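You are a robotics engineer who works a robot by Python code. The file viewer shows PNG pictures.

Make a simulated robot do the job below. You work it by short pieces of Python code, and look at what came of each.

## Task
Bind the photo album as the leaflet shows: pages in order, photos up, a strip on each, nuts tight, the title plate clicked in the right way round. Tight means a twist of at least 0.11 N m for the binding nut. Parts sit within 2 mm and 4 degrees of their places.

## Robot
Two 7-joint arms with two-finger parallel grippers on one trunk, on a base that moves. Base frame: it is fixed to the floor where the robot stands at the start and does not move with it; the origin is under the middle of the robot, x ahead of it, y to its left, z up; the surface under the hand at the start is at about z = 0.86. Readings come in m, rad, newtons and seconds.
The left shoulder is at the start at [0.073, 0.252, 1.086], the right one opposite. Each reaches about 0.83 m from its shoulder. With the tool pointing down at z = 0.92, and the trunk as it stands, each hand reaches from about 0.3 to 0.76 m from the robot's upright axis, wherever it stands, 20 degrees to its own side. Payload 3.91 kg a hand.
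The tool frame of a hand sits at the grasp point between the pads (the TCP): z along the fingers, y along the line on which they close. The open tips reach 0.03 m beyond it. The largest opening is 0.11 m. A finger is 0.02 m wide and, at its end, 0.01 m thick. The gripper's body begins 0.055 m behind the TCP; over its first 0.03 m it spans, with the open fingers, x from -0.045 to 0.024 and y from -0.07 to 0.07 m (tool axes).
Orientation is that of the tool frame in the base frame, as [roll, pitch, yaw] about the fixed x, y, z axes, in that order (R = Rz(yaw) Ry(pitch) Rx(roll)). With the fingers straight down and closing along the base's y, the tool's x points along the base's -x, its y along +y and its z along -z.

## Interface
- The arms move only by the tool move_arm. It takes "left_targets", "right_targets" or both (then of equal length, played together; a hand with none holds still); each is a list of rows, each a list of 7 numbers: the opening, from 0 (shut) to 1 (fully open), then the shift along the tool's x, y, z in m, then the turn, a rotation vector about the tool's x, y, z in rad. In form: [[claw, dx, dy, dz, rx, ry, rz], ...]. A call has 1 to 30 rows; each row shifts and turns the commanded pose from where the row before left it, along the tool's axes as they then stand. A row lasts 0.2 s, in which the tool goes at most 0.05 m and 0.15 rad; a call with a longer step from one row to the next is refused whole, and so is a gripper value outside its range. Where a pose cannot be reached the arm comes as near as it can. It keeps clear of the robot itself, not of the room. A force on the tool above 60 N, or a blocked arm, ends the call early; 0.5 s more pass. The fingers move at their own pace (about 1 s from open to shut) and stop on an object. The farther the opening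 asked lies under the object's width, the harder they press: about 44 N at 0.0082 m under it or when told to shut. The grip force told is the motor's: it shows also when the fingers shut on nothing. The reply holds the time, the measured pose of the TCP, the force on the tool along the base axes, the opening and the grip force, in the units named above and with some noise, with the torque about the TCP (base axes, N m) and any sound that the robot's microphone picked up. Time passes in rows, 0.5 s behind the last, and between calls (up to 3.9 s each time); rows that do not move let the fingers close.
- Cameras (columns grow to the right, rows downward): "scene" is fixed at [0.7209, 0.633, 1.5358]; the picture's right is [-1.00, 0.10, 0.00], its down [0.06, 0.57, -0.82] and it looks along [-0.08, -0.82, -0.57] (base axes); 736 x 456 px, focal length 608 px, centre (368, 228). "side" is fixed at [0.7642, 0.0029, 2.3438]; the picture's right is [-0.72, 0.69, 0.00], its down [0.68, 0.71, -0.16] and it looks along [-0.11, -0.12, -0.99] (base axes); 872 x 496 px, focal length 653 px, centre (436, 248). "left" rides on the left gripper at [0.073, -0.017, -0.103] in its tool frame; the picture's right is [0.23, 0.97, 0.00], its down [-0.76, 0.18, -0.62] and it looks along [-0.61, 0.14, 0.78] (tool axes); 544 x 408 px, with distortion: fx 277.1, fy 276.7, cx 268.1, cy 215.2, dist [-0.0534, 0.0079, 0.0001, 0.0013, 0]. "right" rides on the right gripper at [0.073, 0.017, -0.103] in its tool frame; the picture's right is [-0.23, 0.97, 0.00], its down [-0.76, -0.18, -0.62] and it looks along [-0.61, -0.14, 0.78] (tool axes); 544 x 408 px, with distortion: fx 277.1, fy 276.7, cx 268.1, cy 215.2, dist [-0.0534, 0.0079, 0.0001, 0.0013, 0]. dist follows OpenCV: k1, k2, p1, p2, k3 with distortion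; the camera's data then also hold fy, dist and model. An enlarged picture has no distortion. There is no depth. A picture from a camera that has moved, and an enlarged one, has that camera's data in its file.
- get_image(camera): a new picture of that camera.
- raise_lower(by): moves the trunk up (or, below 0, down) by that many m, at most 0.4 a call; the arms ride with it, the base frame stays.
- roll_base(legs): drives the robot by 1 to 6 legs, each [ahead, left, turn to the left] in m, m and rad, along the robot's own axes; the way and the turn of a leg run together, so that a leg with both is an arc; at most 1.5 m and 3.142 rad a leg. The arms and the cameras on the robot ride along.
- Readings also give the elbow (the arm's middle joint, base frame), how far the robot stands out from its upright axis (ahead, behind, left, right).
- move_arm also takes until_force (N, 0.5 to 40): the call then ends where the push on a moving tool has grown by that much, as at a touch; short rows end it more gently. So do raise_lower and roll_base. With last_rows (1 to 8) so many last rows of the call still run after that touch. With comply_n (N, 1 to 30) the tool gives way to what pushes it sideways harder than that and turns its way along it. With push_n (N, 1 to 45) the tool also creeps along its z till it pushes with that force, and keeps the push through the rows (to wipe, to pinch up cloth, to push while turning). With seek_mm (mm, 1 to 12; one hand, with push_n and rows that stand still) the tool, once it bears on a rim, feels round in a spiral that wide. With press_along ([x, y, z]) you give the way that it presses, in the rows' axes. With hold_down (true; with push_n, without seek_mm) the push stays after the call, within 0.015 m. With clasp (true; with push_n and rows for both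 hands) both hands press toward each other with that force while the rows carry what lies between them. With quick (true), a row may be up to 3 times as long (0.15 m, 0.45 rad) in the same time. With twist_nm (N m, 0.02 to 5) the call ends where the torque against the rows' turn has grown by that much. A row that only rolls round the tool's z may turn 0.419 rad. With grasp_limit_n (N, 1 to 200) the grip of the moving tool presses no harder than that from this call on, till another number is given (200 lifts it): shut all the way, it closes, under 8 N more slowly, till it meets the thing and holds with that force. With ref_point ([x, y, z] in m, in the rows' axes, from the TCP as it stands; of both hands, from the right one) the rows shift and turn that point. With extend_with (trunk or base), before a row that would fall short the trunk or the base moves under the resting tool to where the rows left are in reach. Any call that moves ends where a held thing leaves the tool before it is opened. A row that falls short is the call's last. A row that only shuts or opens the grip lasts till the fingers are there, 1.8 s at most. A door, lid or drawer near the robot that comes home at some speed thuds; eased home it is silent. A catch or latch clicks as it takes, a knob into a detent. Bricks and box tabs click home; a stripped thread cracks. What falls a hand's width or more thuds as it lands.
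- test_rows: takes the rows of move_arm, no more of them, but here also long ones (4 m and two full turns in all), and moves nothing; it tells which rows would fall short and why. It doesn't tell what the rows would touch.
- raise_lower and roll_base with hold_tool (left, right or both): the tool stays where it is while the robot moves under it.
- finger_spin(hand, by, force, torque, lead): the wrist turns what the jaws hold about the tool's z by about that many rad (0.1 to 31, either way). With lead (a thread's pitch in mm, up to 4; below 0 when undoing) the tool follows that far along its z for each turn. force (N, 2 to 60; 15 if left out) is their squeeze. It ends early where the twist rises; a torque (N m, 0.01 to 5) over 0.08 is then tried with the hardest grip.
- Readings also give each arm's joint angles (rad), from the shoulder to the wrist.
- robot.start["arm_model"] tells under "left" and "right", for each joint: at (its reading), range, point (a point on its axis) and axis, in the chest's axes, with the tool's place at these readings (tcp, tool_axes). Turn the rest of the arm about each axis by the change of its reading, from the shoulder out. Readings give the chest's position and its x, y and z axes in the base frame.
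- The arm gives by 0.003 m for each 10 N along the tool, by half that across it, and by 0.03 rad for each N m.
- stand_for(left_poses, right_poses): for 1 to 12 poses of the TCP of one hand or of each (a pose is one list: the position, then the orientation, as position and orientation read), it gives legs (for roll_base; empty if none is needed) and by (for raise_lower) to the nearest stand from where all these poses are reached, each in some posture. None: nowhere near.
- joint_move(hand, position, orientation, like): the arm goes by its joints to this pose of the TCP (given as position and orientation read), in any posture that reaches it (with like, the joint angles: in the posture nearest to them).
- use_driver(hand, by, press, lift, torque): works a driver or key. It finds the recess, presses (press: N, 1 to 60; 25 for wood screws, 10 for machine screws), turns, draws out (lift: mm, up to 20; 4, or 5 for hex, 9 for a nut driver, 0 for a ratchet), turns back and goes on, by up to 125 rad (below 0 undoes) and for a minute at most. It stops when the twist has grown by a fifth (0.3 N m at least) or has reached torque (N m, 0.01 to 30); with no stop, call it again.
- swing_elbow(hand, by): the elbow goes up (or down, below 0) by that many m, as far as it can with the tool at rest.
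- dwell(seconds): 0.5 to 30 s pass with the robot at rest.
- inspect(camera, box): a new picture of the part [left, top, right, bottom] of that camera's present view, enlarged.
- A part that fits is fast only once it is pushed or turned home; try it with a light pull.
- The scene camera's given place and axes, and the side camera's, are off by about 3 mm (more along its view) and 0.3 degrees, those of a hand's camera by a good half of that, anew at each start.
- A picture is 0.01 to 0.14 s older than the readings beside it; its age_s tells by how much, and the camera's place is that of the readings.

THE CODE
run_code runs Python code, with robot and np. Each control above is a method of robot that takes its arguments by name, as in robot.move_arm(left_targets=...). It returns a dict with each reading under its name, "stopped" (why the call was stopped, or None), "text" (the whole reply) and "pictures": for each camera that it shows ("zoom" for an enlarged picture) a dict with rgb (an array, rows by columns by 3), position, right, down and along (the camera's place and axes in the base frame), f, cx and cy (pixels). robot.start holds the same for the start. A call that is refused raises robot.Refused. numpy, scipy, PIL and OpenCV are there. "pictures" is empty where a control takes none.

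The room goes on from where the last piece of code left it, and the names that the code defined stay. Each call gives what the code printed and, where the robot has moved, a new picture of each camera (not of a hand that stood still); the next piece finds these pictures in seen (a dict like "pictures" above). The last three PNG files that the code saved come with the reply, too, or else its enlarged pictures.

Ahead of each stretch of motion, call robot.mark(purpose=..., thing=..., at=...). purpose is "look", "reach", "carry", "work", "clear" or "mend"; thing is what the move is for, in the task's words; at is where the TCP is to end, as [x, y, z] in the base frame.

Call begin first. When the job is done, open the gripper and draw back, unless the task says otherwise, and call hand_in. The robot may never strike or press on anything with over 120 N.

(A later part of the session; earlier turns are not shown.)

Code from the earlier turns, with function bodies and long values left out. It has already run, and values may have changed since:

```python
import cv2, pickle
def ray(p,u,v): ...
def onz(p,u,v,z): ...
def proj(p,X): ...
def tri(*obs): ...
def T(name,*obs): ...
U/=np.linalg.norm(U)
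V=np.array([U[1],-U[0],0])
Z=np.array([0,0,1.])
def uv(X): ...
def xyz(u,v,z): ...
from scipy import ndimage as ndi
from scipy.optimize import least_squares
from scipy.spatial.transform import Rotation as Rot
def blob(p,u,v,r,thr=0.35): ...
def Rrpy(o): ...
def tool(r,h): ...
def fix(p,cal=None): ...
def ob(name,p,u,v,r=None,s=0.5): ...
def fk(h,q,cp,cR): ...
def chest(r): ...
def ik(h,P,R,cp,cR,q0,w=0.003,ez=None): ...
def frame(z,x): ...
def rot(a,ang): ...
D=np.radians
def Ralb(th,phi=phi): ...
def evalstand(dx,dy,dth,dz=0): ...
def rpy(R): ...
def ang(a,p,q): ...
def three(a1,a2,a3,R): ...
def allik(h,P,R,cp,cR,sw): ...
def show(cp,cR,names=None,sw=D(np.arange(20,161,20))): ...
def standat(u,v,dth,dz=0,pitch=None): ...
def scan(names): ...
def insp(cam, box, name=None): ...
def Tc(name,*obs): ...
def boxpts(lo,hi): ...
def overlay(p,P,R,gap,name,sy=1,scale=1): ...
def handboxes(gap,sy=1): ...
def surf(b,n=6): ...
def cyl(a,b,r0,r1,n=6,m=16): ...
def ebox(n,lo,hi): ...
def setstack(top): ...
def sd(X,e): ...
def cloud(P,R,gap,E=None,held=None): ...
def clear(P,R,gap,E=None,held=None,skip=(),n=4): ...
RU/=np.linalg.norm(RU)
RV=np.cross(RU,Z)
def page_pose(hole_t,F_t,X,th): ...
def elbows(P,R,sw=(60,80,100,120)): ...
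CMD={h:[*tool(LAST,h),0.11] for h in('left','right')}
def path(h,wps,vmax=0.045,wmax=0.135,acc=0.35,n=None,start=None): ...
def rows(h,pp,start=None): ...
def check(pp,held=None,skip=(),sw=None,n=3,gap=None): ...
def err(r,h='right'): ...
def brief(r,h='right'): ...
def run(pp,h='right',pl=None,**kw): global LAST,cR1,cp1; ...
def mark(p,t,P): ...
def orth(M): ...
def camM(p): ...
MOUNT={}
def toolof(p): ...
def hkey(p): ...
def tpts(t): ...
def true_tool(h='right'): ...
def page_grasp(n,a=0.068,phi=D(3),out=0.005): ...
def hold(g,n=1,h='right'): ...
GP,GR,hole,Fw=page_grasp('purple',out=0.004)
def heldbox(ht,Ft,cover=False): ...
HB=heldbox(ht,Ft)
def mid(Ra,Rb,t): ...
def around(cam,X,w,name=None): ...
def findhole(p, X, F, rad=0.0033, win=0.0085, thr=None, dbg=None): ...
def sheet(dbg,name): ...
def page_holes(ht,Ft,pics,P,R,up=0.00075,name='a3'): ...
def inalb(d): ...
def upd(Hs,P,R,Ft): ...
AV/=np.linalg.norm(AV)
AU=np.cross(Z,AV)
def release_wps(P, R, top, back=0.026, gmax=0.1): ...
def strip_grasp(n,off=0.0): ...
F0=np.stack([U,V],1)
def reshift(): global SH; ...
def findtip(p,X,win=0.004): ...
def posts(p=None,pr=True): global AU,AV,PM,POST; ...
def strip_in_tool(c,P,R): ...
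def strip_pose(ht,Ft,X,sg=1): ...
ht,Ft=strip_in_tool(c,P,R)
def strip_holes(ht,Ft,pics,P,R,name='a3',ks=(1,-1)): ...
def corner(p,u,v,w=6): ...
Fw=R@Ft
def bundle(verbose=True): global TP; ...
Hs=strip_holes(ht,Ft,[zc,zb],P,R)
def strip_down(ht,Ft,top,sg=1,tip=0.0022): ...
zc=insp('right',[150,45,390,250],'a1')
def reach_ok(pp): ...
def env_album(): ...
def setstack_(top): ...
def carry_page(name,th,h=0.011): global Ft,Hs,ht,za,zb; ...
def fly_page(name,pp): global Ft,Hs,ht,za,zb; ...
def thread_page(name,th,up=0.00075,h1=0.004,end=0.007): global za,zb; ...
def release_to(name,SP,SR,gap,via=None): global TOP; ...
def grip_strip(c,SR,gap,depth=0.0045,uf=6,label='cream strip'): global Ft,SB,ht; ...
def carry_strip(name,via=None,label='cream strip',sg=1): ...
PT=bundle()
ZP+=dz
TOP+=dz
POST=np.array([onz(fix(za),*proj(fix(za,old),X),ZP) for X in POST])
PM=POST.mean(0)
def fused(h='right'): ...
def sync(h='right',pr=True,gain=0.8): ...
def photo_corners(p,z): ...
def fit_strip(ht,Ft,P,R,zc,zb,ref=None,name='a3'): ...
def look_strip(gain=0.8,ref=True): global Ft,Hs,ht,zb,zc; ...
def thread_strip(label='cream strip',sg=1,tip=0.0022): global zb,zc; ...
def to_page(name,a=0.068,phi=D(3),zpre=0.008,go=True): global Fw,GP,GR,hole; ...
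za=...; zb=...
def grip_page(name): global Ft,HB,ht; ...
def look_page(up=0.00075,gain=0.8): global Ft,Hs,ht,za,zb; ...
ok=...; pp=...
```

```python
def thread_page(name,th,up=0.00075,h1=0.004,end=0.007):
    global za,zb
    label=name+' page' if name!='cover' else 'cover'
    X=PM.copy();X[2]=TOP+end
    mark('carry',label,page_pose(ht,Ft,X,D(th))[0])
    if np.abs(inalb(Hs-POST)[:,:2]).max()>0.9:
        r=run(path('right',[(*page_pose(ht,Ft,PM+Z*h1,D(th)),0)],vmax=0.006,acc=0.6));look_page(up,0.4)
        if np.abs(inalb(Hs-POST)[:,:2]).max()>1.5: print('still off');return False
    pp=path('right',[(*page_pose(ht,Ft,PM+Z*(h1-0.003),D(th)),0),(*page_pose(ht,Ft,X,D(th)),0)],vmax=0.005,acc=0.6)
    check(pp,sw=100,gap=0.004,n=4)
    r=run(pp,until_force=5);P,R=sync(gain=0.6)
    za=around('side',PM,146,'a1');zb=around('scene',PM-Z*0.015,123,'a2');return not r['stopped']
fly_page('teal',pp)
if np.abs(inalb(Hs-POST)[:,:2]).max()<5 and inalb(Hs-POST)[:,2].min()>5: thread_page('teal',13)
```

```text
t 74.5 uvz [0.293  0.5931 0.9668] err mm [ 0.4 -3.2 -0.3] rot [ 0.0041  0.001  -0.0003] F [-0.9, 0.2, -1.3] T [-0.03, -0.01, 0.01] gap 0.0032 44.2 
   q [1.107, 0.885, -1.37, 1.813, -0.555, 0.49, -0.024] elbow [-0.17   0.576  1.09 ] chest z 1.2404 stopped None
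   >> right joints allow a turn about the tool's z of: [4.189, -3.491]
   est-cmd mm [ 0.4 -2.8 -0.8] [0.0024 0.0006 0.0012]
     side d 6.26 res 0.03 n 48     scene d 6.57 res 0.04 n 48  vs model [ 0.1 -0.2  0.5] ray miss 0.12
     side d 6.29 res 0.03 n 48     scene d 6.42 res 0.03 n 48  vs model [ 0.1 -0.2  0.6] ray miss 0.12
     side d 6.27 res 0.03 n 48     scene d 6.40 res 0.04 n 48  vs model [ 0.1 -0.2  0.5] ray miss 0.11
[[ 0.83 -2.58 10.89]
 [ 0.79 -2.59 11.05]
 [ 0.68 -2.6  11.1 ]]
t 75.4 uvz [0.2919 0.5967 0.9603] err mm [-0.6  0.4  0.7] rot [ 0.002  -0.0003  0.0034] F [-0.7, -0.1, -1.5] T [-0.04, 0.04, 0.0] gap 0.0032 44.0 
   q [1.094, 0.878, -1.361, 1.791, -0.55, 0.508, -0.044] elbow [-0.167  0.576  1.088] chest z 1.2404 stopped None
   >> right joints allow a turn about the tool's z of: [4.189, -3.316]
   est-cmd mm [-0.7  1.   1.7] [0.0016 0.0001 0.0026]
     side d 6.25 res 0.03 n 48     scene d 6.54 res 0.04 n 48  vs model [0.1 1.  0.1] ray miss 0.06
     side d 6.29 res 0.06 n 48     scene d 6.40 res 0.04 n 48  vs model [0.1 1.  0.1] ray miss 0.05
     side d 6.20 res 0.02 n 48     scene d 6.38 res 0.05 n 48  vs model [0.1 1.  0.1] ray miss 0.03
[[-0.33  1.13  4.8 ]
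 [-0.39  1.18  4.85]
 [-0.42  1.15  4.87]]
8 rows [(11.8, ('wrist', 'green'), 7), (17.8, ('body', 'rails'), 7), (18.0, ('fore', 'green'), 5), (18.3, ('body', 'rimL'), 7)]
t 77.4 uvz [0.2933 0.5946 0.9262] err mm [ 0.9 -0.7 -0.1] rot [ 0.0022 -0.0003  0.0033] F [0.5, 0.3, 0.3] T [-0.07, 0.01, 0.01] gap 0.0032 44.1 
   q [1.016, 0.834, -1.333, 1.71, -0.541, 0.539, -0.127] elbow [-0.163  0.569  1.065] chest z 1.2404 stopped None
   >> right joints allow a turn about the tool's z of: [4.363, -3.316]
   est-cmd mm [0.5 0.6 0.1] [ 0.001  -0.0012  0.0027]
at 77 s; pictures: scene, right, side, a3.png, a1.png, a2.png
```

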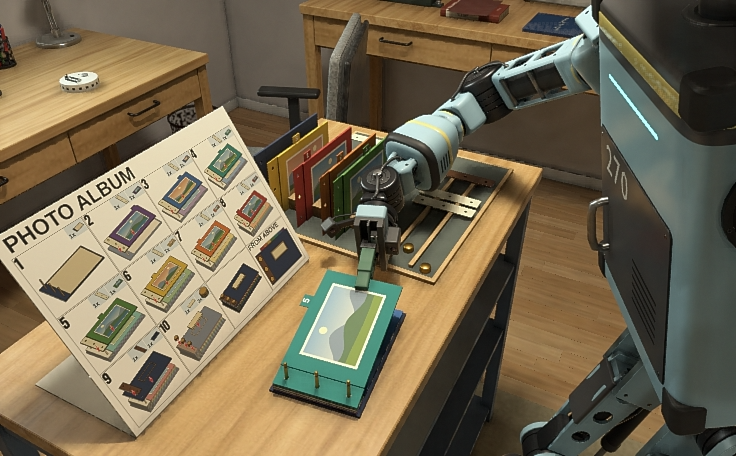

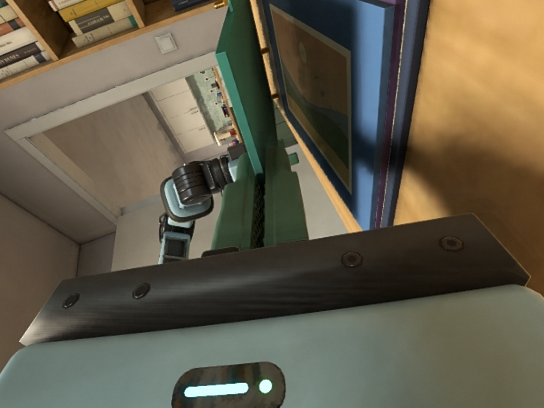

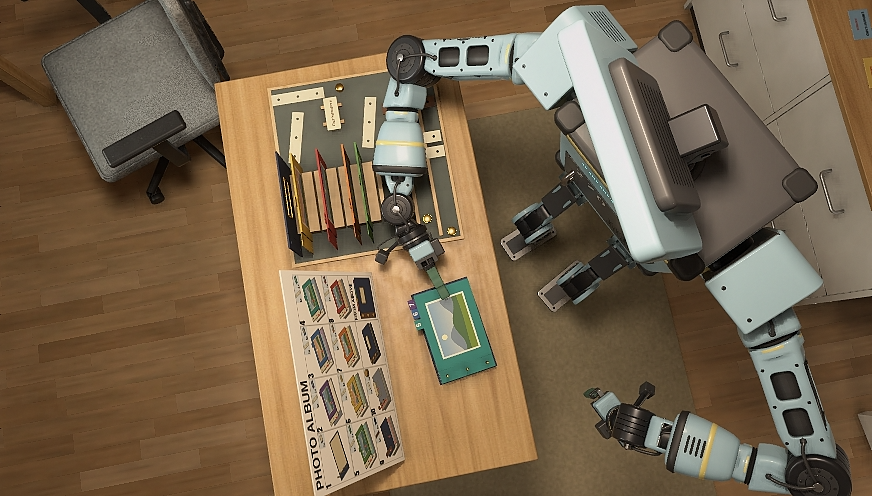

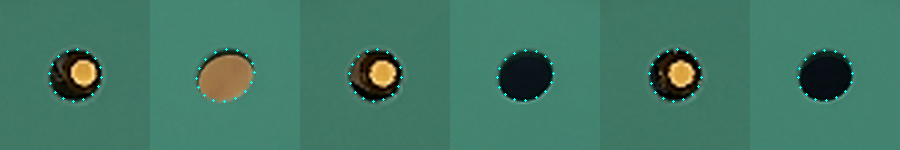

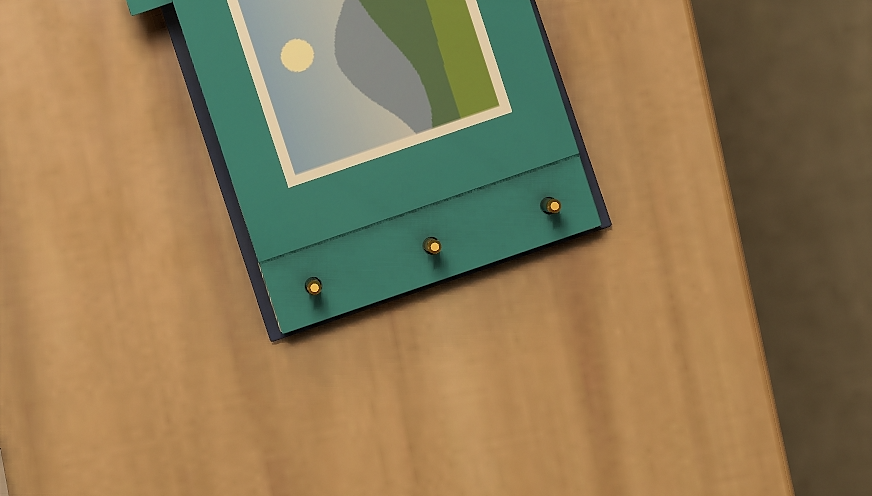

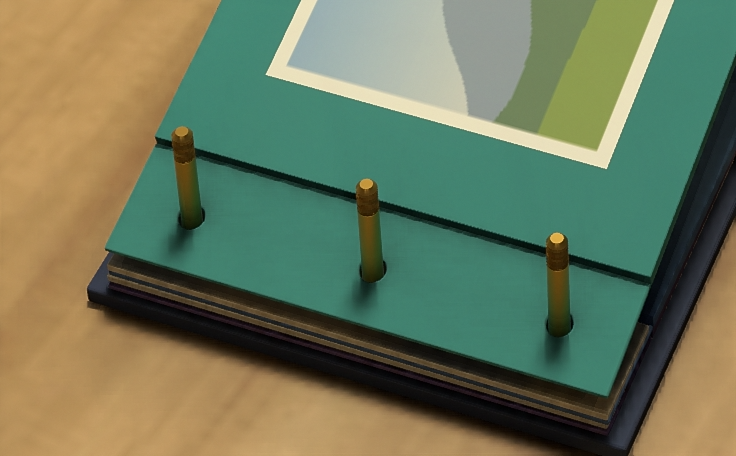

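```python
c,SR=strip_grasp('s2')
release_to('teal page',c+Z*0.038+U*0.0018,SR,0.031,via=[(xyz(0.10,0.595,0.965),0.7)])
ZA=za=around('side',PM,146,'a1');posts(za)
def rel_holes(names,zs=None,name='a3',box=[70,30,420,250],show='a2'):
    P,R=CMD['right'][:2];p=insp('right',box,show);c0,M0=MOUNT['right'];q=dict(p);M=R@M0;q['position']=P+R@c0;q['right'],q['down'],q['along']=M.T
    dbg=[];out={}
    for n in names:
        f=findhole(q,PT[n],F0,win=0.007,dbg=dbg)
        if f and f[4]>25 and abs(f[2]-0.0032)<0.0004:
            out[n]=onz(fix(q),f[0],f[1],PT[n][2]);print('  ',n,'vs model',np.round(uv(out[n]-PT[n])*1000,2),'d',round(f[2]*2000,2),'in tool',np.round(R.T@(out[n]-P)*1000,1))
    sheet(dbg,name);return out
o=rel_holes(['s2_0','s2_1','s2_2','s3_0','s3_1'])
```

```text
g 0.06300000000000004
20 rows [(3.6, ('f1', 'album'), 0), (4.3, ('f1b', 'album'), 0), (8.6, ('f1', 's2'), 19), (8.7, ('f1', 's3'), 19), (9.5, ('f2', 's2'), 19), (11.2, ('wrist', 'green'), 0), (11.4, ('f1', 'rails'), 19), (11.4, ('f2', 'rails'), 19)]
  reach 0.303 0.465 every row is in reach
t 82.4 uvz [-0.0196  0.592   0.9176] err mm [ 0.9  0.8 -0.7] rot [ 0.003   0.0026 -0.0021] F [0.1, -0.6, 0.3] T [0.02, 0.0, -0.03] gap 0.0311 0.0 
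   q [1.972, 1.424, -2.225, 2.321, -1.897, 1.201, 1.408] elbow [-0.296  0.516  1.229] chest z 1.239 stopped None
   >> right joints allow a turn about the tool's z of: [1.571, -4.363]
   est-cmd mm [0.4 0.6 0.6] [ 0.0032  0.0024 -0.0025]
  post moved [ 0.32 -0.04  0.  ] d 3.1  post moved [ 0.29 -0.06  0.  ] d 3.0  post moved [ 0.19 -0.09  0.  ] d 3.0
  PM [0.4808 0.5661 0.9114] span 0.09204225948488105
   s2_0 vs model [-0.77 -0.09  0.  ] d 6.3 in tool [45.6  2.8 38.3]
   s2_1 vs model [-0.73  0.1   0.  ] d 6.33 in tool [-0.2  2.9 38.5]
   s3_0 vs model [-0.56 -0.12  0.  ] d 6.22 in tool [48.1 40.1 38.3]
   s3_1 vs model [-0.54 -0.04  0.  ] d 6.43 in tool [ 2.2 40.1 38.4]
at 82 s; pictures: scene, right, side, a1.png, a2.png, a3.png
```

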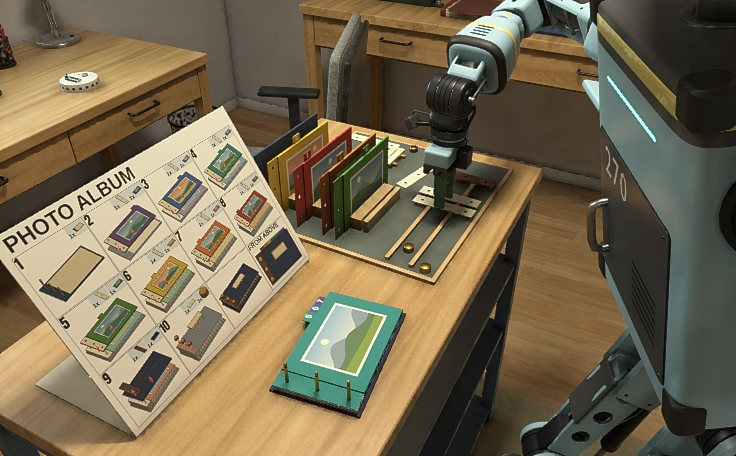

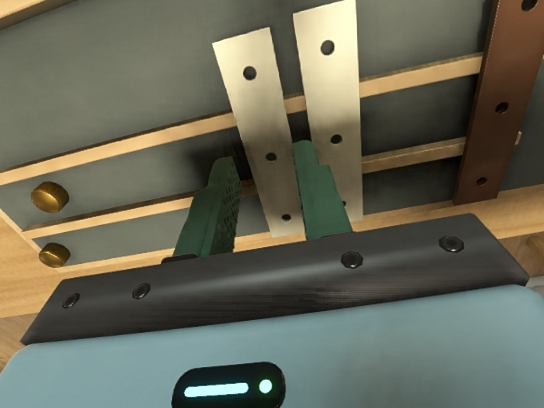

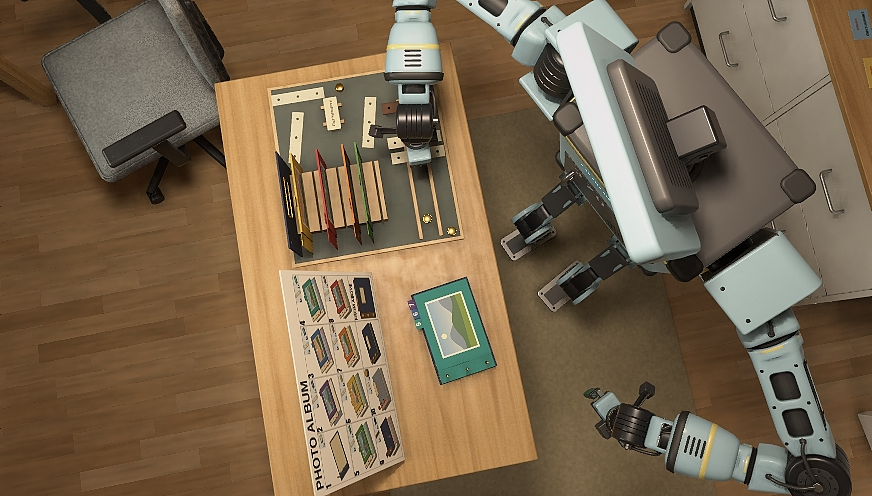

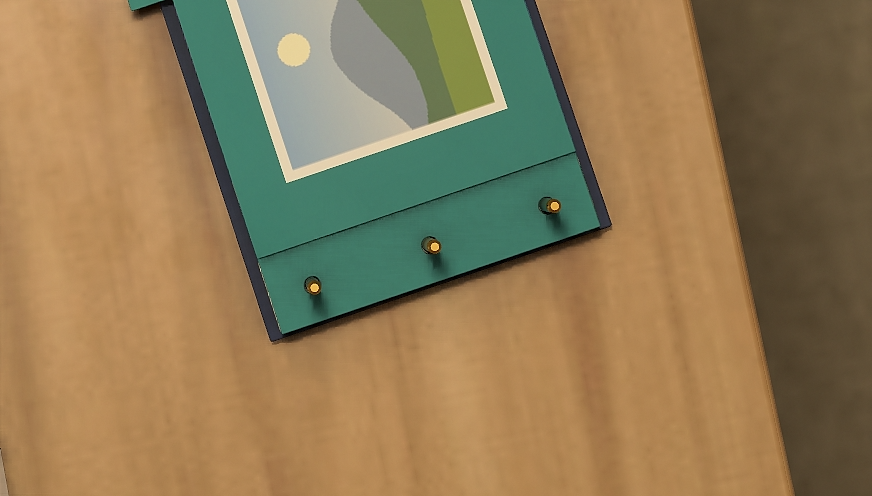

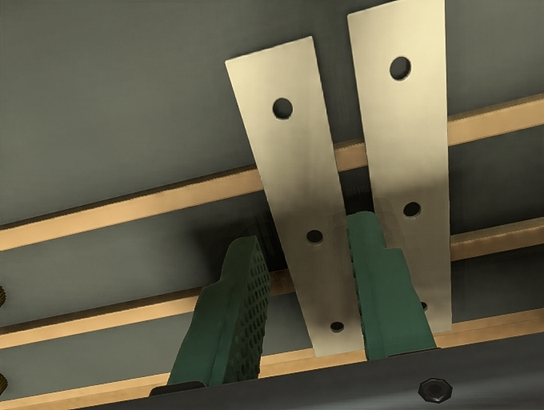

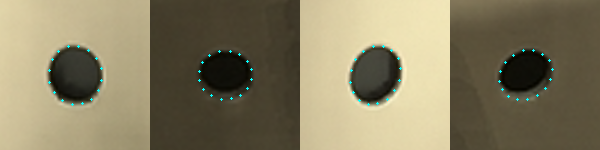

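```python
c2=o['s2_1']+U*0.0016;c2[2]=PT['s2_1'][2]
SP=c2+Z*0.0255
pp=path('right',[(c2+Z*0.034,SR,0.031),(SP,SR,0.031)],vmax=0.003,acc=0.7)
mark('reach','cream strip',SP);r=run(pp,until_force=4);P,R=sync(gain=0.4)
if not r['stopped']:
    r=run(hold(0.0))
    c=o['s2_1'];ht,Ft=strip_in_tool(c,P,R);SB=ht+boxpts([-.062,-.0135,0],[.062,.0135,.003])@Ft.T;print(ht)
zc=insp('right',[150,45,390,250],'a1');zb=around('scene',P-Z*0.02,123,'a2')
```

```text
t 84.0 uvz [-0.0214  0.5896  0.9096] err mm [ 0.  -1.7  3.8] rot [-0.009  -0.0006 -0.0021] F [-0.1, 0.3, 1.2] T [0.0, 0.03, 0.0] gap 0.0311 0.4 
   q [1.944, 1.414, -2.232, 2.318, -1.941, 1.178, 1.429] elbow [-0.296  0.519  1.227] chest z 1.2399 stopped stopped in row 5 (right hand): the force on the tool changed by as much as was asked; the commanded pose now lies on the row's line, as far along as the tool got
   >> right joints allow a turn about the tool's z of: [1.571, -4.363]
   >> stopped in row 5 (right hand): the force on the tool changed by as much as was asked; the commanded pose now lies on the row's line, as far along as the tool got
   est-cmd mm [ 0.2 -1.2  4.6] [-0.0086 -0.0013 -0.002 ]
at 84 s; pictures: scene, right, side, a1.png, a2.png
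```

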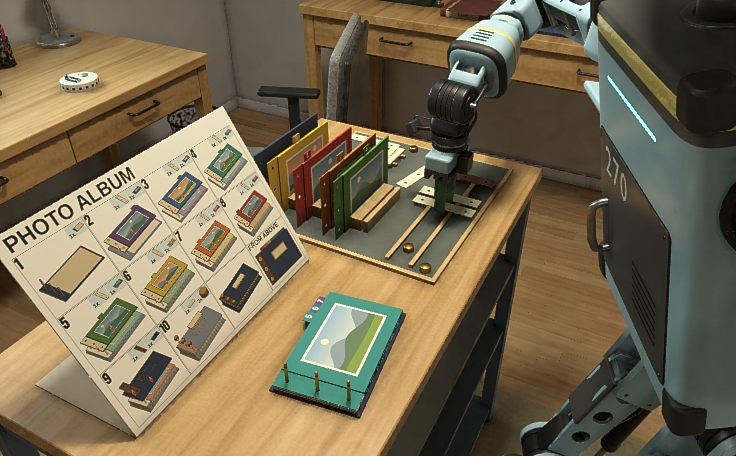

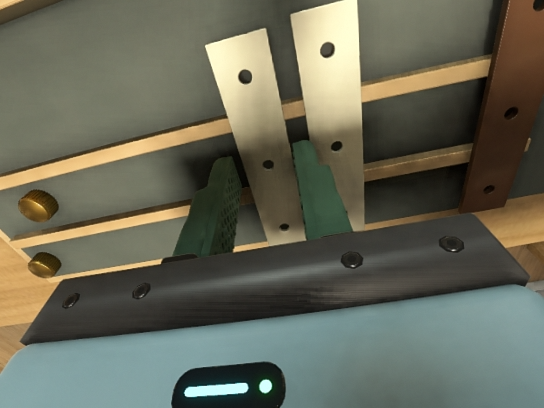

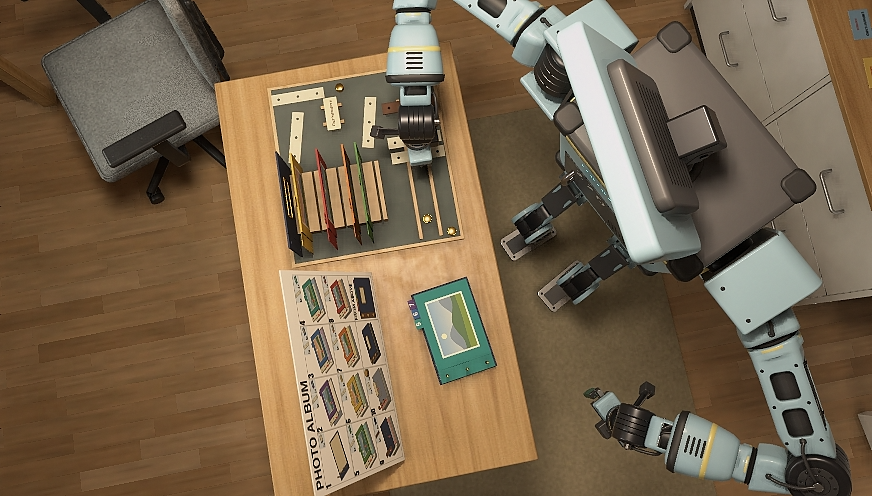

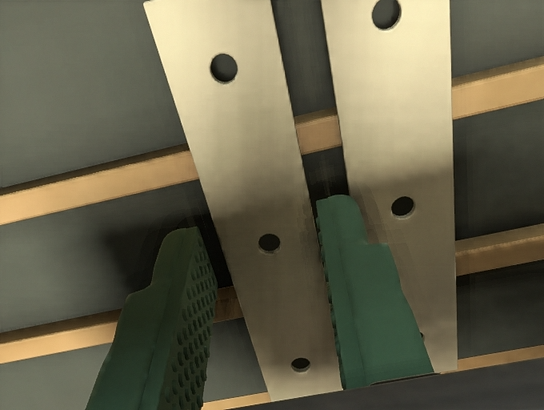

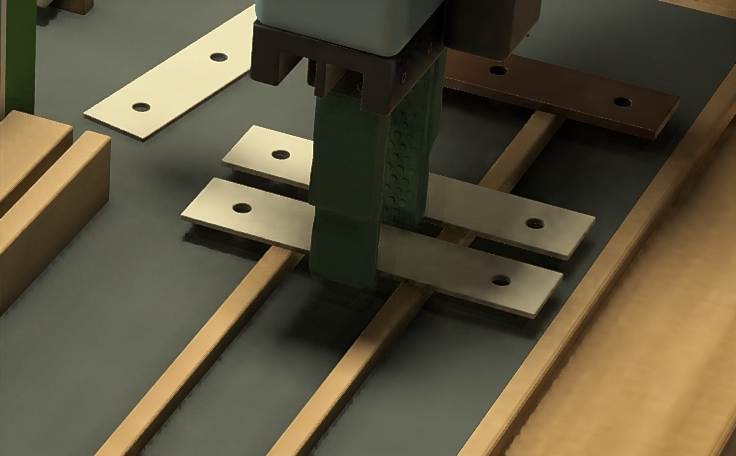

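```python
P,R=sync(gain=1)
o=rel_holes(['s2_0','s2_1','s3_0','s3_1'])
z=insp('right',[265,120,355,188],'a1')
```

```text
est-cmd mm [ 0.1 -0.7  2.7] [-0.0051 -0.0008 -0.0012]
   s2_0 vs model [-0.32 -0.87  0.  ] d 6.32 in tool [45.9  1.2 30.5]
   s2_1 vs model [-0.13 -1.42  0.  ] d 6.93 in tool [-0.6  1.1 30.1]
   s3_0 vs model [-0.41 -0.97  0.  ] d 6.29 in tool [48.4 38.7 30.5]
   s3_1 vs model [-0.46 -1.42  0.  ] d 6.67 in tool [ 2.  38.9 30.2]
at 84 s; pictures: a2.png, a3.png, a1.png
```

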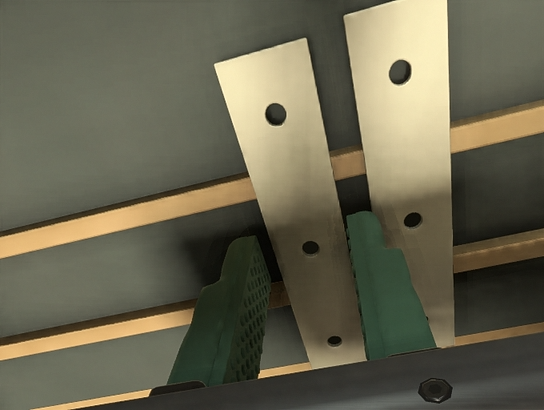

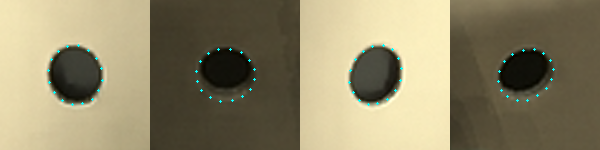

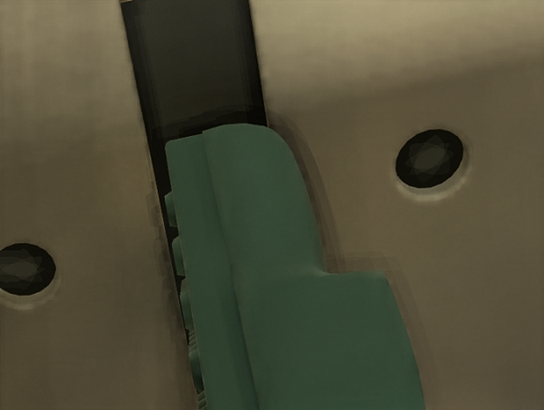

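```python
P,R=CMD['right'][:2];P=P.copy()
pp=[(P+Z*0.0015,R,0.031),(P+Z*0.0015+U*0.0008,R,0.031),(P-Z*0.0005+U*0.0008,R,0.031),(P-Z*0.0025+U*0.0008,R,0.031),(P-Z*0.0045+U*0.0008,R,0.031)]
mark('mend','cream strip',pp[-1][0]);r=run(pp,until_force=4);P,R=sync(gain=1 if r['stopped'] else 0.4)
o=rel_holes(['s2_0','s2_1','s3_0','s3_1'])
z=insp('right',[265,120,355,188],'a1')
```

```text
t 85.5 uvz [-0.0222  0.5907  0.9096] err mm [-1.7  0.6  3.7] rot [-0.0004  0.0007 -0.0001] F [-0.3, 0.0, 0.5] T [-0.02, 0.01, -0.02] gap 0.0311 0.2 
   q [1.939, 1.417, -2.229, 2.32, -1.943, 1.18, 1.431] elbow [-0.298  0.519  1.228] chest z 1.2398 stopped stopped in row 5 (right hand): the force on the tool changed by as much as was asked; the commanded pose now lies on the row's line, as far along as the tool got
   >> right joints allow a turn about the tool's z of: [1.571, -4.363]
   >> stopped in row 5 (right hand): the force on the tool changed by as much as was asked; the commanded pose now lies on the row's line, as far along as the tool got
   est-cmd mm [-1.4  0.   4.4] [-0.0005 -0.0008  0.0001]
   s2_0 vs model [-0.52  0.19  0.  ] d 6.31 in tool [46.9  0.8 30.4]
   s2_1 vs model [-0.46  0.07  0.  ] d 6.34 in tool [ 0.8  0.8 30. ]
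   s3_0 vs model [-0.57 -0.16  0.  ] d 6.26 in tool [49.2 38.3 30.5]
   s3_1 vs model [-0.66 -0.46  0.  ] d 6.47 in tool [ 2.9 38.5 30.1]
at 85 s; pictures: scene, side, a2.png, a3.png, a1.png
```

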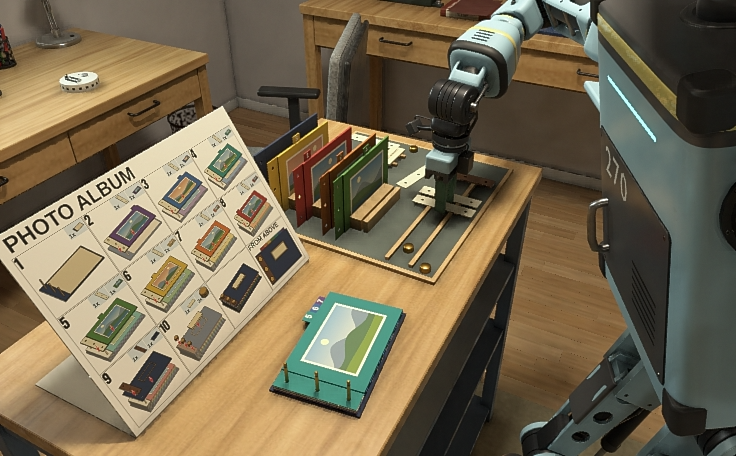

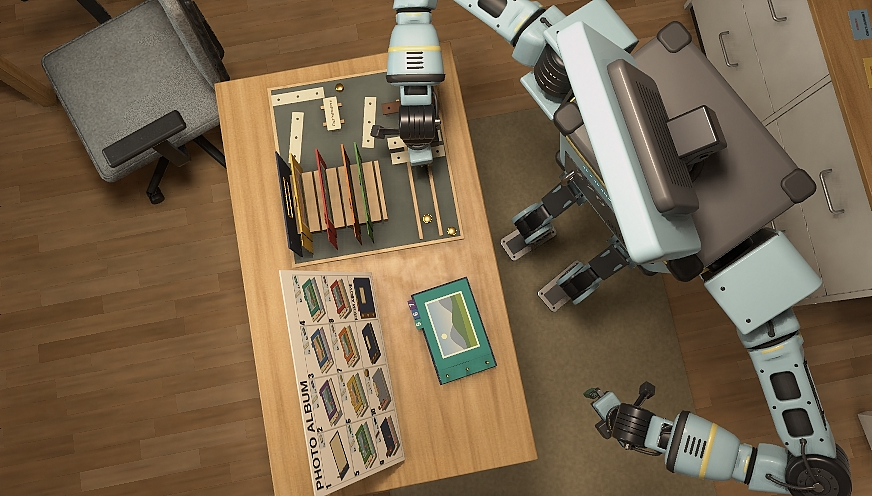

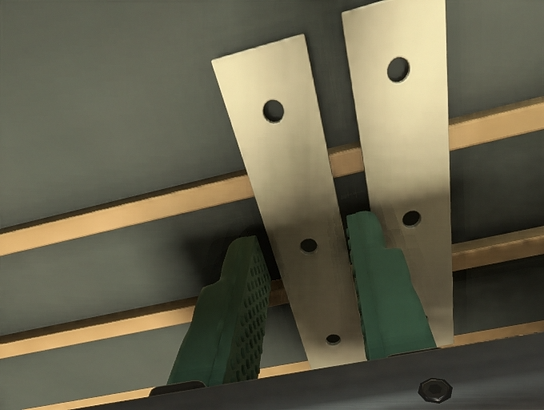

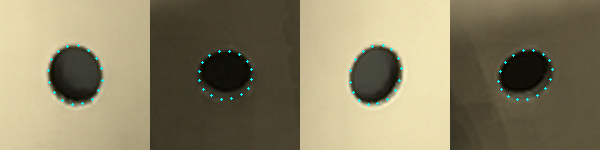

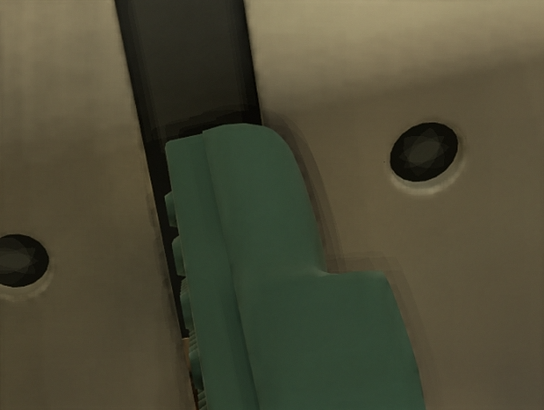

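```python
P,R=CMD['right'][:2];P=P.copy()
pp=[(P-Z*0.0004,R,0.039),(P-Z*0.0004,R,0.039),(P-Z*0.0004,R,0.039),(P+Z*0.002,R,0.039)]
mark('mend','cream strip',pp[-1][0]);r=run(pp);P,R=sync(gain=0.5)
o=rel_holes(['s2_0','s2_1','s3_0','s3_1'])
z=insp('right',[265,120,355,188],'a1')
```

```text
t 86.6 uvz [-0.022   0.589   0.9102] err mm [-0.1 -1.1 -2.1] rot [ 0.      0.0015 -0.0002] F [0.2, -0.5, 0.0] T [-0.01, -0.04, -0.02] gap 0.0393 0.1 
   q [1.941, 1.417, -2.225, 2.325, -1.939, 1.185, 1.433] elbow [-0.295  0.52   1.225] chest z 1.2399 stopped None
   >> right joints allow a turn about the tool's z of: [1.571, -4.363]
   est-cmd mm [ 0.8 -1.1 -0.7] [ 0.0001  0.0005 -0.0002]
   s2_0 vs model [-0.91  0.18  0.  ] d 6.31 in tool [47.5  1.6 32.1]
   s2_1 vs model [-0.87  0.22  0.  ] d 6.15 in tool [ 1.5  1.6 31.7]
   s3_0 vs model [-0.8  -0.53  0.  ] d 6.28 in tool [49.4 38.9 32.2]
   s3_1 vs model [-0.84 -0.65  0.  ] d 6.35 in tool [ 3.3 39.  31.7]
at 87 s; pictures: scene, right, side, a2.png, a3.png, a1.png
```

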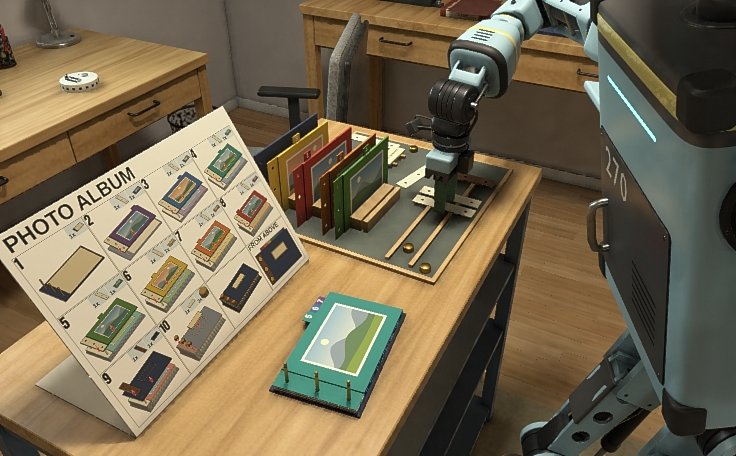

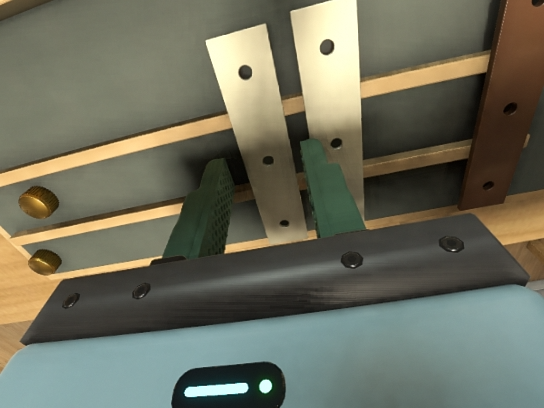

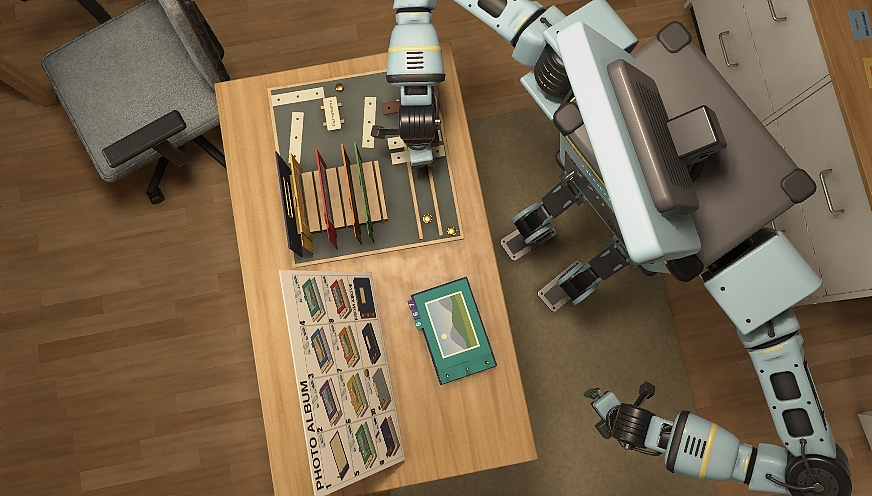

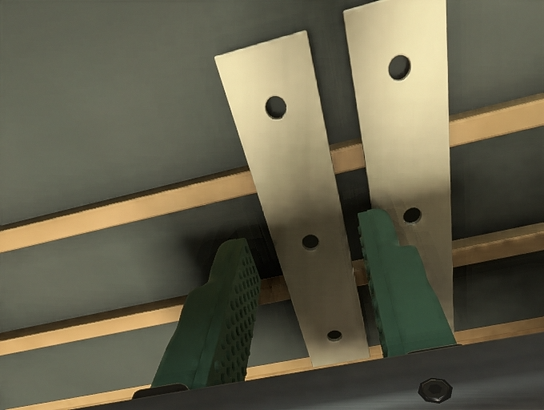

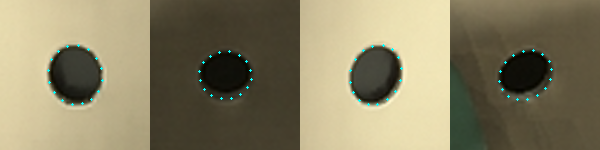

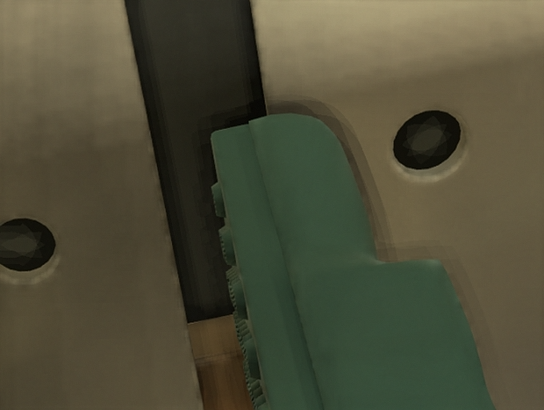

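```python
P,R=CMD['right'][:2];P=P.copy()
pp=[(P-Z*0.002,R,0.039),(P-Z*0.0037,R,0.039),(P-Z*0.0037,R,0.039),(P-Z*0.0037,R,0.05),(P-Z*0.0037,R,0.05),(P-Z*0.0037,R,0.05),(P+Z*0.001,R,0.05)]
mark('mend','cream strip',pp[-1][0]);r=run(pp);P,R=sync(gain=0.5)
PT_s3=[PT[f's3_{i}'].copy() for i in range(3)]
for i in range(3):PT[f's3_{i}']=PT[f's3_{i}']-U*0.003
o=rel_holes(['s2_0','s2_1','s3_0','s3_1'])
```

```text
t 88.9 uvz [-0.0205  0.5894  0.9125] err mm [ 1.  -0.2 -0.5] rot [ 0.006   0.0054 -0.    ] F [-0.2, -0.1, -0.3] T [-0.03, 0.0, -0.01] gap 0.0504 0.1 
   q [1.939, 1.422, -2.218, 2.323, -1.932, 1.183, 1.424] elbow [-0.293  0.517  1.225] chest z 1.2398 stopped None
   >> right joints allow a turn about the tool's z of: [1.571, -4.363]
   est-cmd mm [ 0.4 -0.3  0.3] [ 0.0056  0.0053 -0.0004]
   s2_0 vs model [-0.57 -0.12  0.  ] d 6.35 in tool [47.4  1.5 33.1]
   s2_1 vs model [-0.63 -0.15  0.  ] d 6.05 in tool [ 1.4  1.7 32.8]
   s3_0 vs model [ 0.52 -0.68  0.  ] d 6.29 in tool [49.5 40.9 33.1]
at 89 s; pictures: scene, right, side, a2.png, a3.png
```

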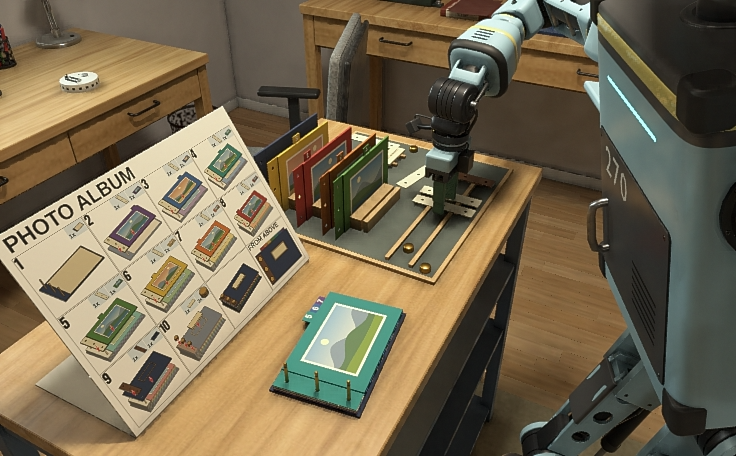

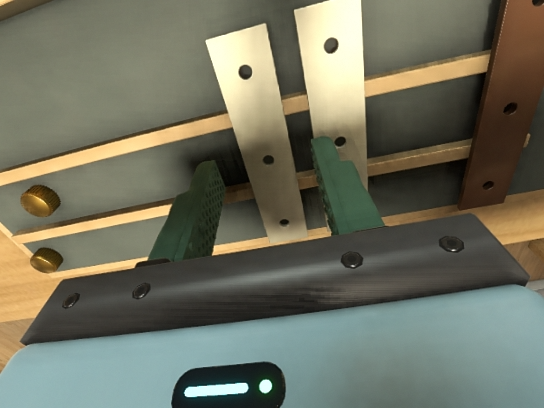

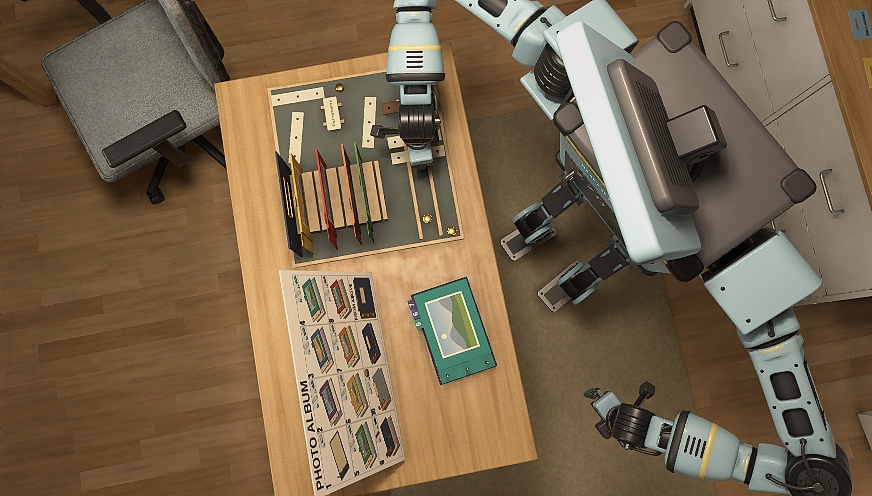

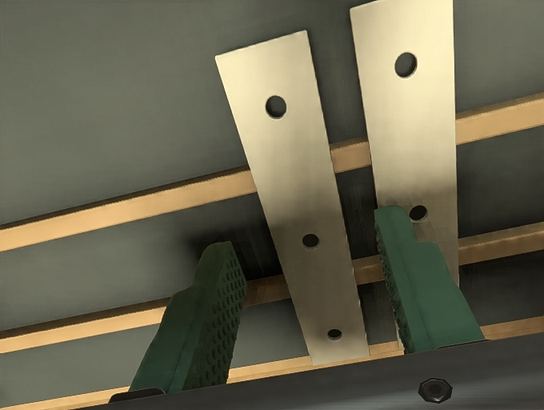

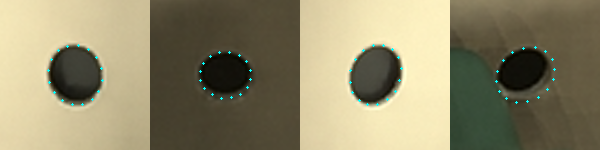

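```python
P,R=CMD['right'][:2];P=P.copy();SP=P.copy();SP[2]=PT['s2_1'][2]+0.0255
pp=hold(0.031,2)+path('right',[(SP,R,0.031)],vmax=0.003,acc=0.7,start=(P,R,0.031))
mark('reach','cream strip',SP);r=run(pp,until_force=4);P,R=sync(gain=1 if r['stopped'] else 0.4)
c=o['s2_1'];d=o['s3_0']-(PT_s3[0]-U*0.003)
for i in range(3):PT[f's3_{i}']=PT[f's3_{i}']+d+U*0.0005+V*0.0003
if not r['stopped']:
    r=run(hold(0.0))
    ht,Ft=strip_in_tool(c,P,R);SB=ht+boxpts([-.062,-.0135,0],[.062,.0135,.003])@Ft.T;print(ht)
    if 0.023<r['right_finger_gap']<0.028: carry_strip('s2')
```

```text
t 90.6 uvz [-0.021   0.5895  0.9053] err mm [ 0.3  0.1 -0.5] rot [0.0032 0.0028 0.0002] F [-0.2, -0.1, 0.1] T [0.02, -0.04, 0.01] gap 0.0313 0.0 
   q [1.923, 1.415, -2.224, 2.313, -1.946, 1.166, 1.428] elbow [-0.29   0.52   1.225] chest z 1.2399 stopped None
   >> right joints allow a turn about the tool's z of: [1.571, -4.363]
   est-cmd mm [-0.3  0.2  0.5] [0.0023 0.0019 0.0003]
t 91.2 uvz [-0.0208  0.5896  0.9051] err mm [ 0.6  0.1 -0.9] rot [0.0023 0.002  0.0001] F [0.1, -0.4, -0.3] T [0.01, -0.01, -0.01] gap 0.0259 43.6 
   q [1.922, 1.415, -2.224, 2.311, -1.946, 1.164, 1.428] elbow [-0.29   0.52   1.225] chest z 1.2399 stopped None
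   >> right joints allow a turn about the tool's z of: [1.571, -4.363]
[0.0014 0.     0.0257]
13 rows [(6.0, ('held', 'posts'), 12), (11.5, ('f1', 'posts'), 12), (11.5, ('f2', 'posts'), 12), (34.3, ('f1b', 'posts'), 12), (34.3, ('f2b', 'posts'), 12), (36.0, ('held', 'rack'), 0)]
  reach 0.298 0.583 every row is in reach
t 94.5 uvz [0.4809 0.5629 0.9451] err mm [ 0.4 -1.7 -1. ] rot [-0.0024 -0.0043 -0.0029] F [-0.5, -0.2, -0.3] T [-0.01, -0.01, -0.01] gap 0.0259 44.0 
   q [1.735, -0.162, -1.815, 1.049, -1.522, 1.337, 1.52] elbow [0.183 0.561 1.204] chest z 1.2401 stopped None
   >> right joints allow a turn about the tool's z of: [1.396, -4.363]
   est-cmd mm [-0.  -1.3 -0.4] [-0.0022 -0.0049 -0.0017]
  fit [-0.5 -0.2 -0.5 -0.6  1.2  3.  -0.3 -0.1  0.3  0.2 -0.6] res [-0.6 -0.5  1.  -0.3 -0.4 -0.5  0.2 -0.3 -1.3  2.8  4.6 -2.4]
  seen [[-0.18, -1.75, 7.95], [-0.31, -1.7, 7.86]]
at 94 s; pictures: scene, right, side, a1.png, a2.png, a3.png
```

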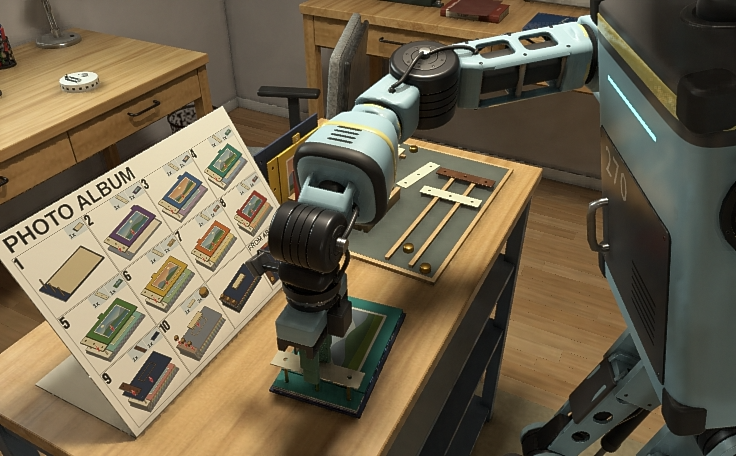

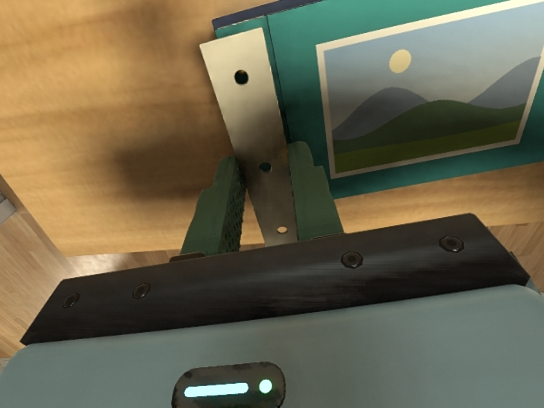

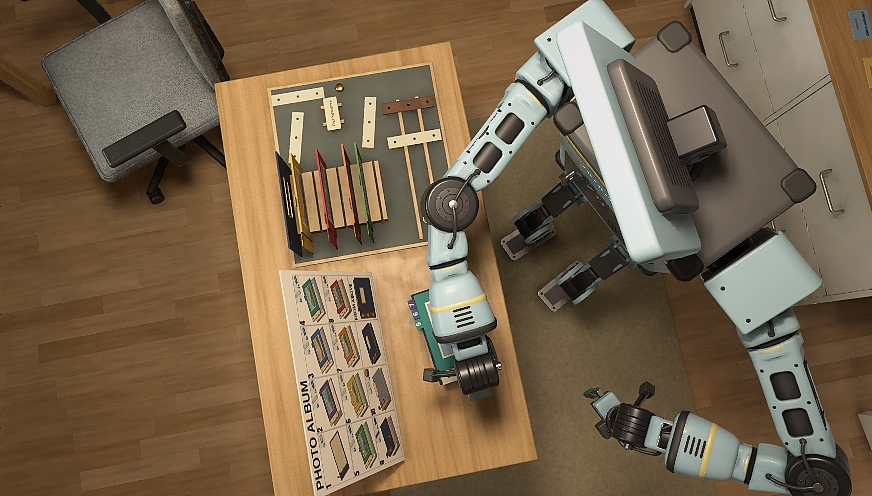

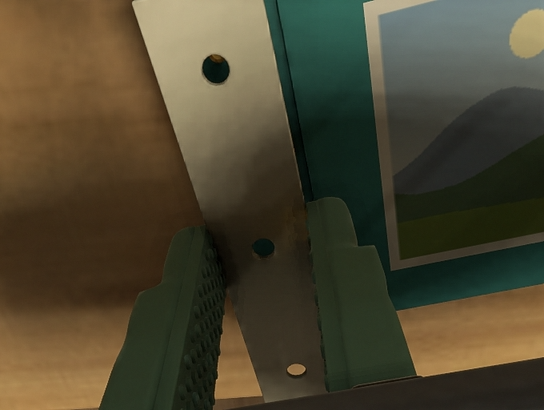

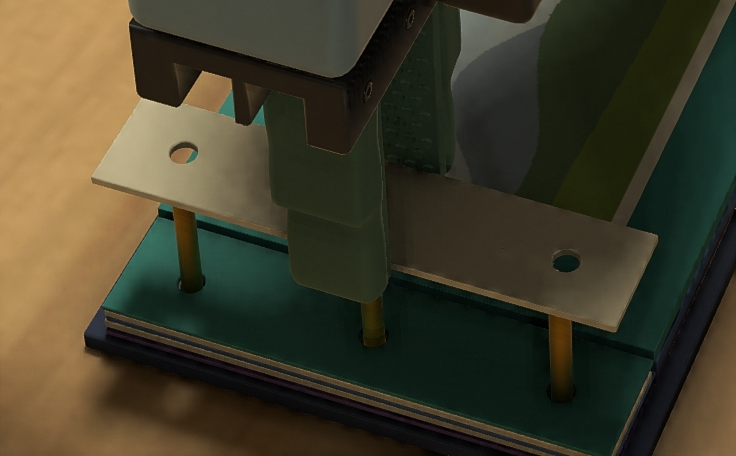

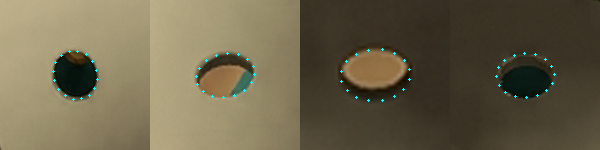

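```python
def edge_pts(p,X,da,dn,ts,w=0.0022):
    # bright border lies on the +dn side of the edge through X along da; returns pixels on the edge
    q=fix(p);g=p['rgb'].astype(float).min(2) if 0 else p['rgb'].astype(float).sum(2);s=np.linspace(-w,w,45);out=[]
    for t in ts:
        W=X+da*t+np.outer(s,dn);pr=np.mean([ndi.map_coordinates(g,(proj(q,W+da*e)-0.5).T[::-1],order=1,mode='nearest') for e in(-.0005,0,.0005)],0)
        d=np.gradient(ndi.gaussian_filter1d(pr,1.5));i=d[2:-2].argmax()+2;k=np.clip(d[i-2:i+3],0,None)**2
        out.append(proj(q,X+da*t+dn*(s[i-2:i+3]@k/k.sum())))
    return np.array(out)
def edge_corner(p,X,a,b):
    L=[]
    for da,dn in((a,b),(b,a)):
        e=edge_pts(p,X,da,dn,np.linspace(0.003,0.016,10));l=cv2.fitLine(e.astype(np.float32),cv2.DIST_HUBER,0.3,0.01,0.01).ravel();L.append(l)
    t=np.linalg.solve(np.array([[L[0][0],-L[1][0]],[L[0][1],-L[1][1]]]),L[1][2:]-L[0][2:]);return L[0][2:]+t[0]*L[0][:2]
def photo_corners(p,z):
    out=[]
    for k in(1,-1):
        X=PM-AU*0.0385+AV*0.0435*k;X[2]=z;out.append(onz(fix(p),*edge_corner(p,X,-AU,-AV*k),z))
    return np.array(out)
def fit_strip(ht,Ft,P,R,zc,zb,ref=None,name='a3'):
    Fw=R@Ft;dbg=[];O=[]
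    for k in(1,-1):
        X=P+R@ht+Fw[:,0]*0.046*k
        for p in(zc,zb):
            f=findhole(p,X,Fw[:,:2],win=0.007,dbg=dbg)
            if f and abs(f[2]-0.0032)<0.0003 and f[4]>25:O.append((k,p,np.array(f[:2]),0.8 if (p is zb or k==1) else 1.5))
            else:print('  poor hole',k,p['cam'],f)
    C=[];c0,M0=MOUNT['right']
    def hand0(p,P_,R_):
        q=dict(p);M=R_@M0;q['position']=P_+R_@c0;q['right'],q['down'],q['along']=M.T;return q
    if ref is not None:
        rp=insp('right',[200,0,400,200])
        for X,k in zip(ref,(1,-1)): C.append((X,edge_corner(hand0(rp,P,R),X,-AU,-AV*k)))
    fb=fix(zb)
    def holes(x):
        P_=P+x[:3];R_=Rot.from_rotvec(x[3:6]).as_matrix()@R;h_=ht+x[6:9];a=Ft[:,0]+np.array([0,x[9],x[10]])
        return P_,R_,{k:P_+R_@(h_+a*0.046*k) for k in(1,-1)}
    def res(x):
        P_,R_,Hh=holes(x);r=list(x/np.array([.0005]*3+[.002]*3+[.003,.0003,.0008,.005,.012,.0005]))
        for k,p,w,s in O:r+=list((proj(fb if p is zb else fix(hand0(p,P_,R_)),Hh[k])-w)/s)
        for X,w in C:r+=list((proj(fix(hand0(rp,P_,R_)),X+Z*x[11])-w)/1.0)
        return np.array(r)
    o=least_squares(res,np.zeros(12),x_scale=0.001,loss='soft_l1',f_scale=1.5);sheet(dbg,name);Hh=holes(o.x)[2]
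    print('  fit',np.round(o.x*1000,1),'res',np.round(o.fun[12:],1));return np.array([Hh[1],Hh[-1]])
print(inalb(photo_corners(ZA,TOP)-PM))
look_strip(gain=0)
```

```text
[[-38.29  43.5  -31.72]
 [-38.19 -43.49 -31.72]]
   est-cmd mm [-0.  -0.3 -0.1] [-0.0004 -0.001  -0.0003]
  fit [-0.3  0.5  0.2  0.1  0.8 -0.   0.3 -0.2 -0.4  0.3  0.2 -0.3] res [-0.1 -0.2  0.5 -0.   0.4 -0.6 -0.  -0.1 -0.   0.6  0.7  0.5]
  seen [[0.32, -1.94, 8.48], [0.22, -1.9, 8.48]]
at 94 s; pictures: a1.png, a2.png, a3.png
```

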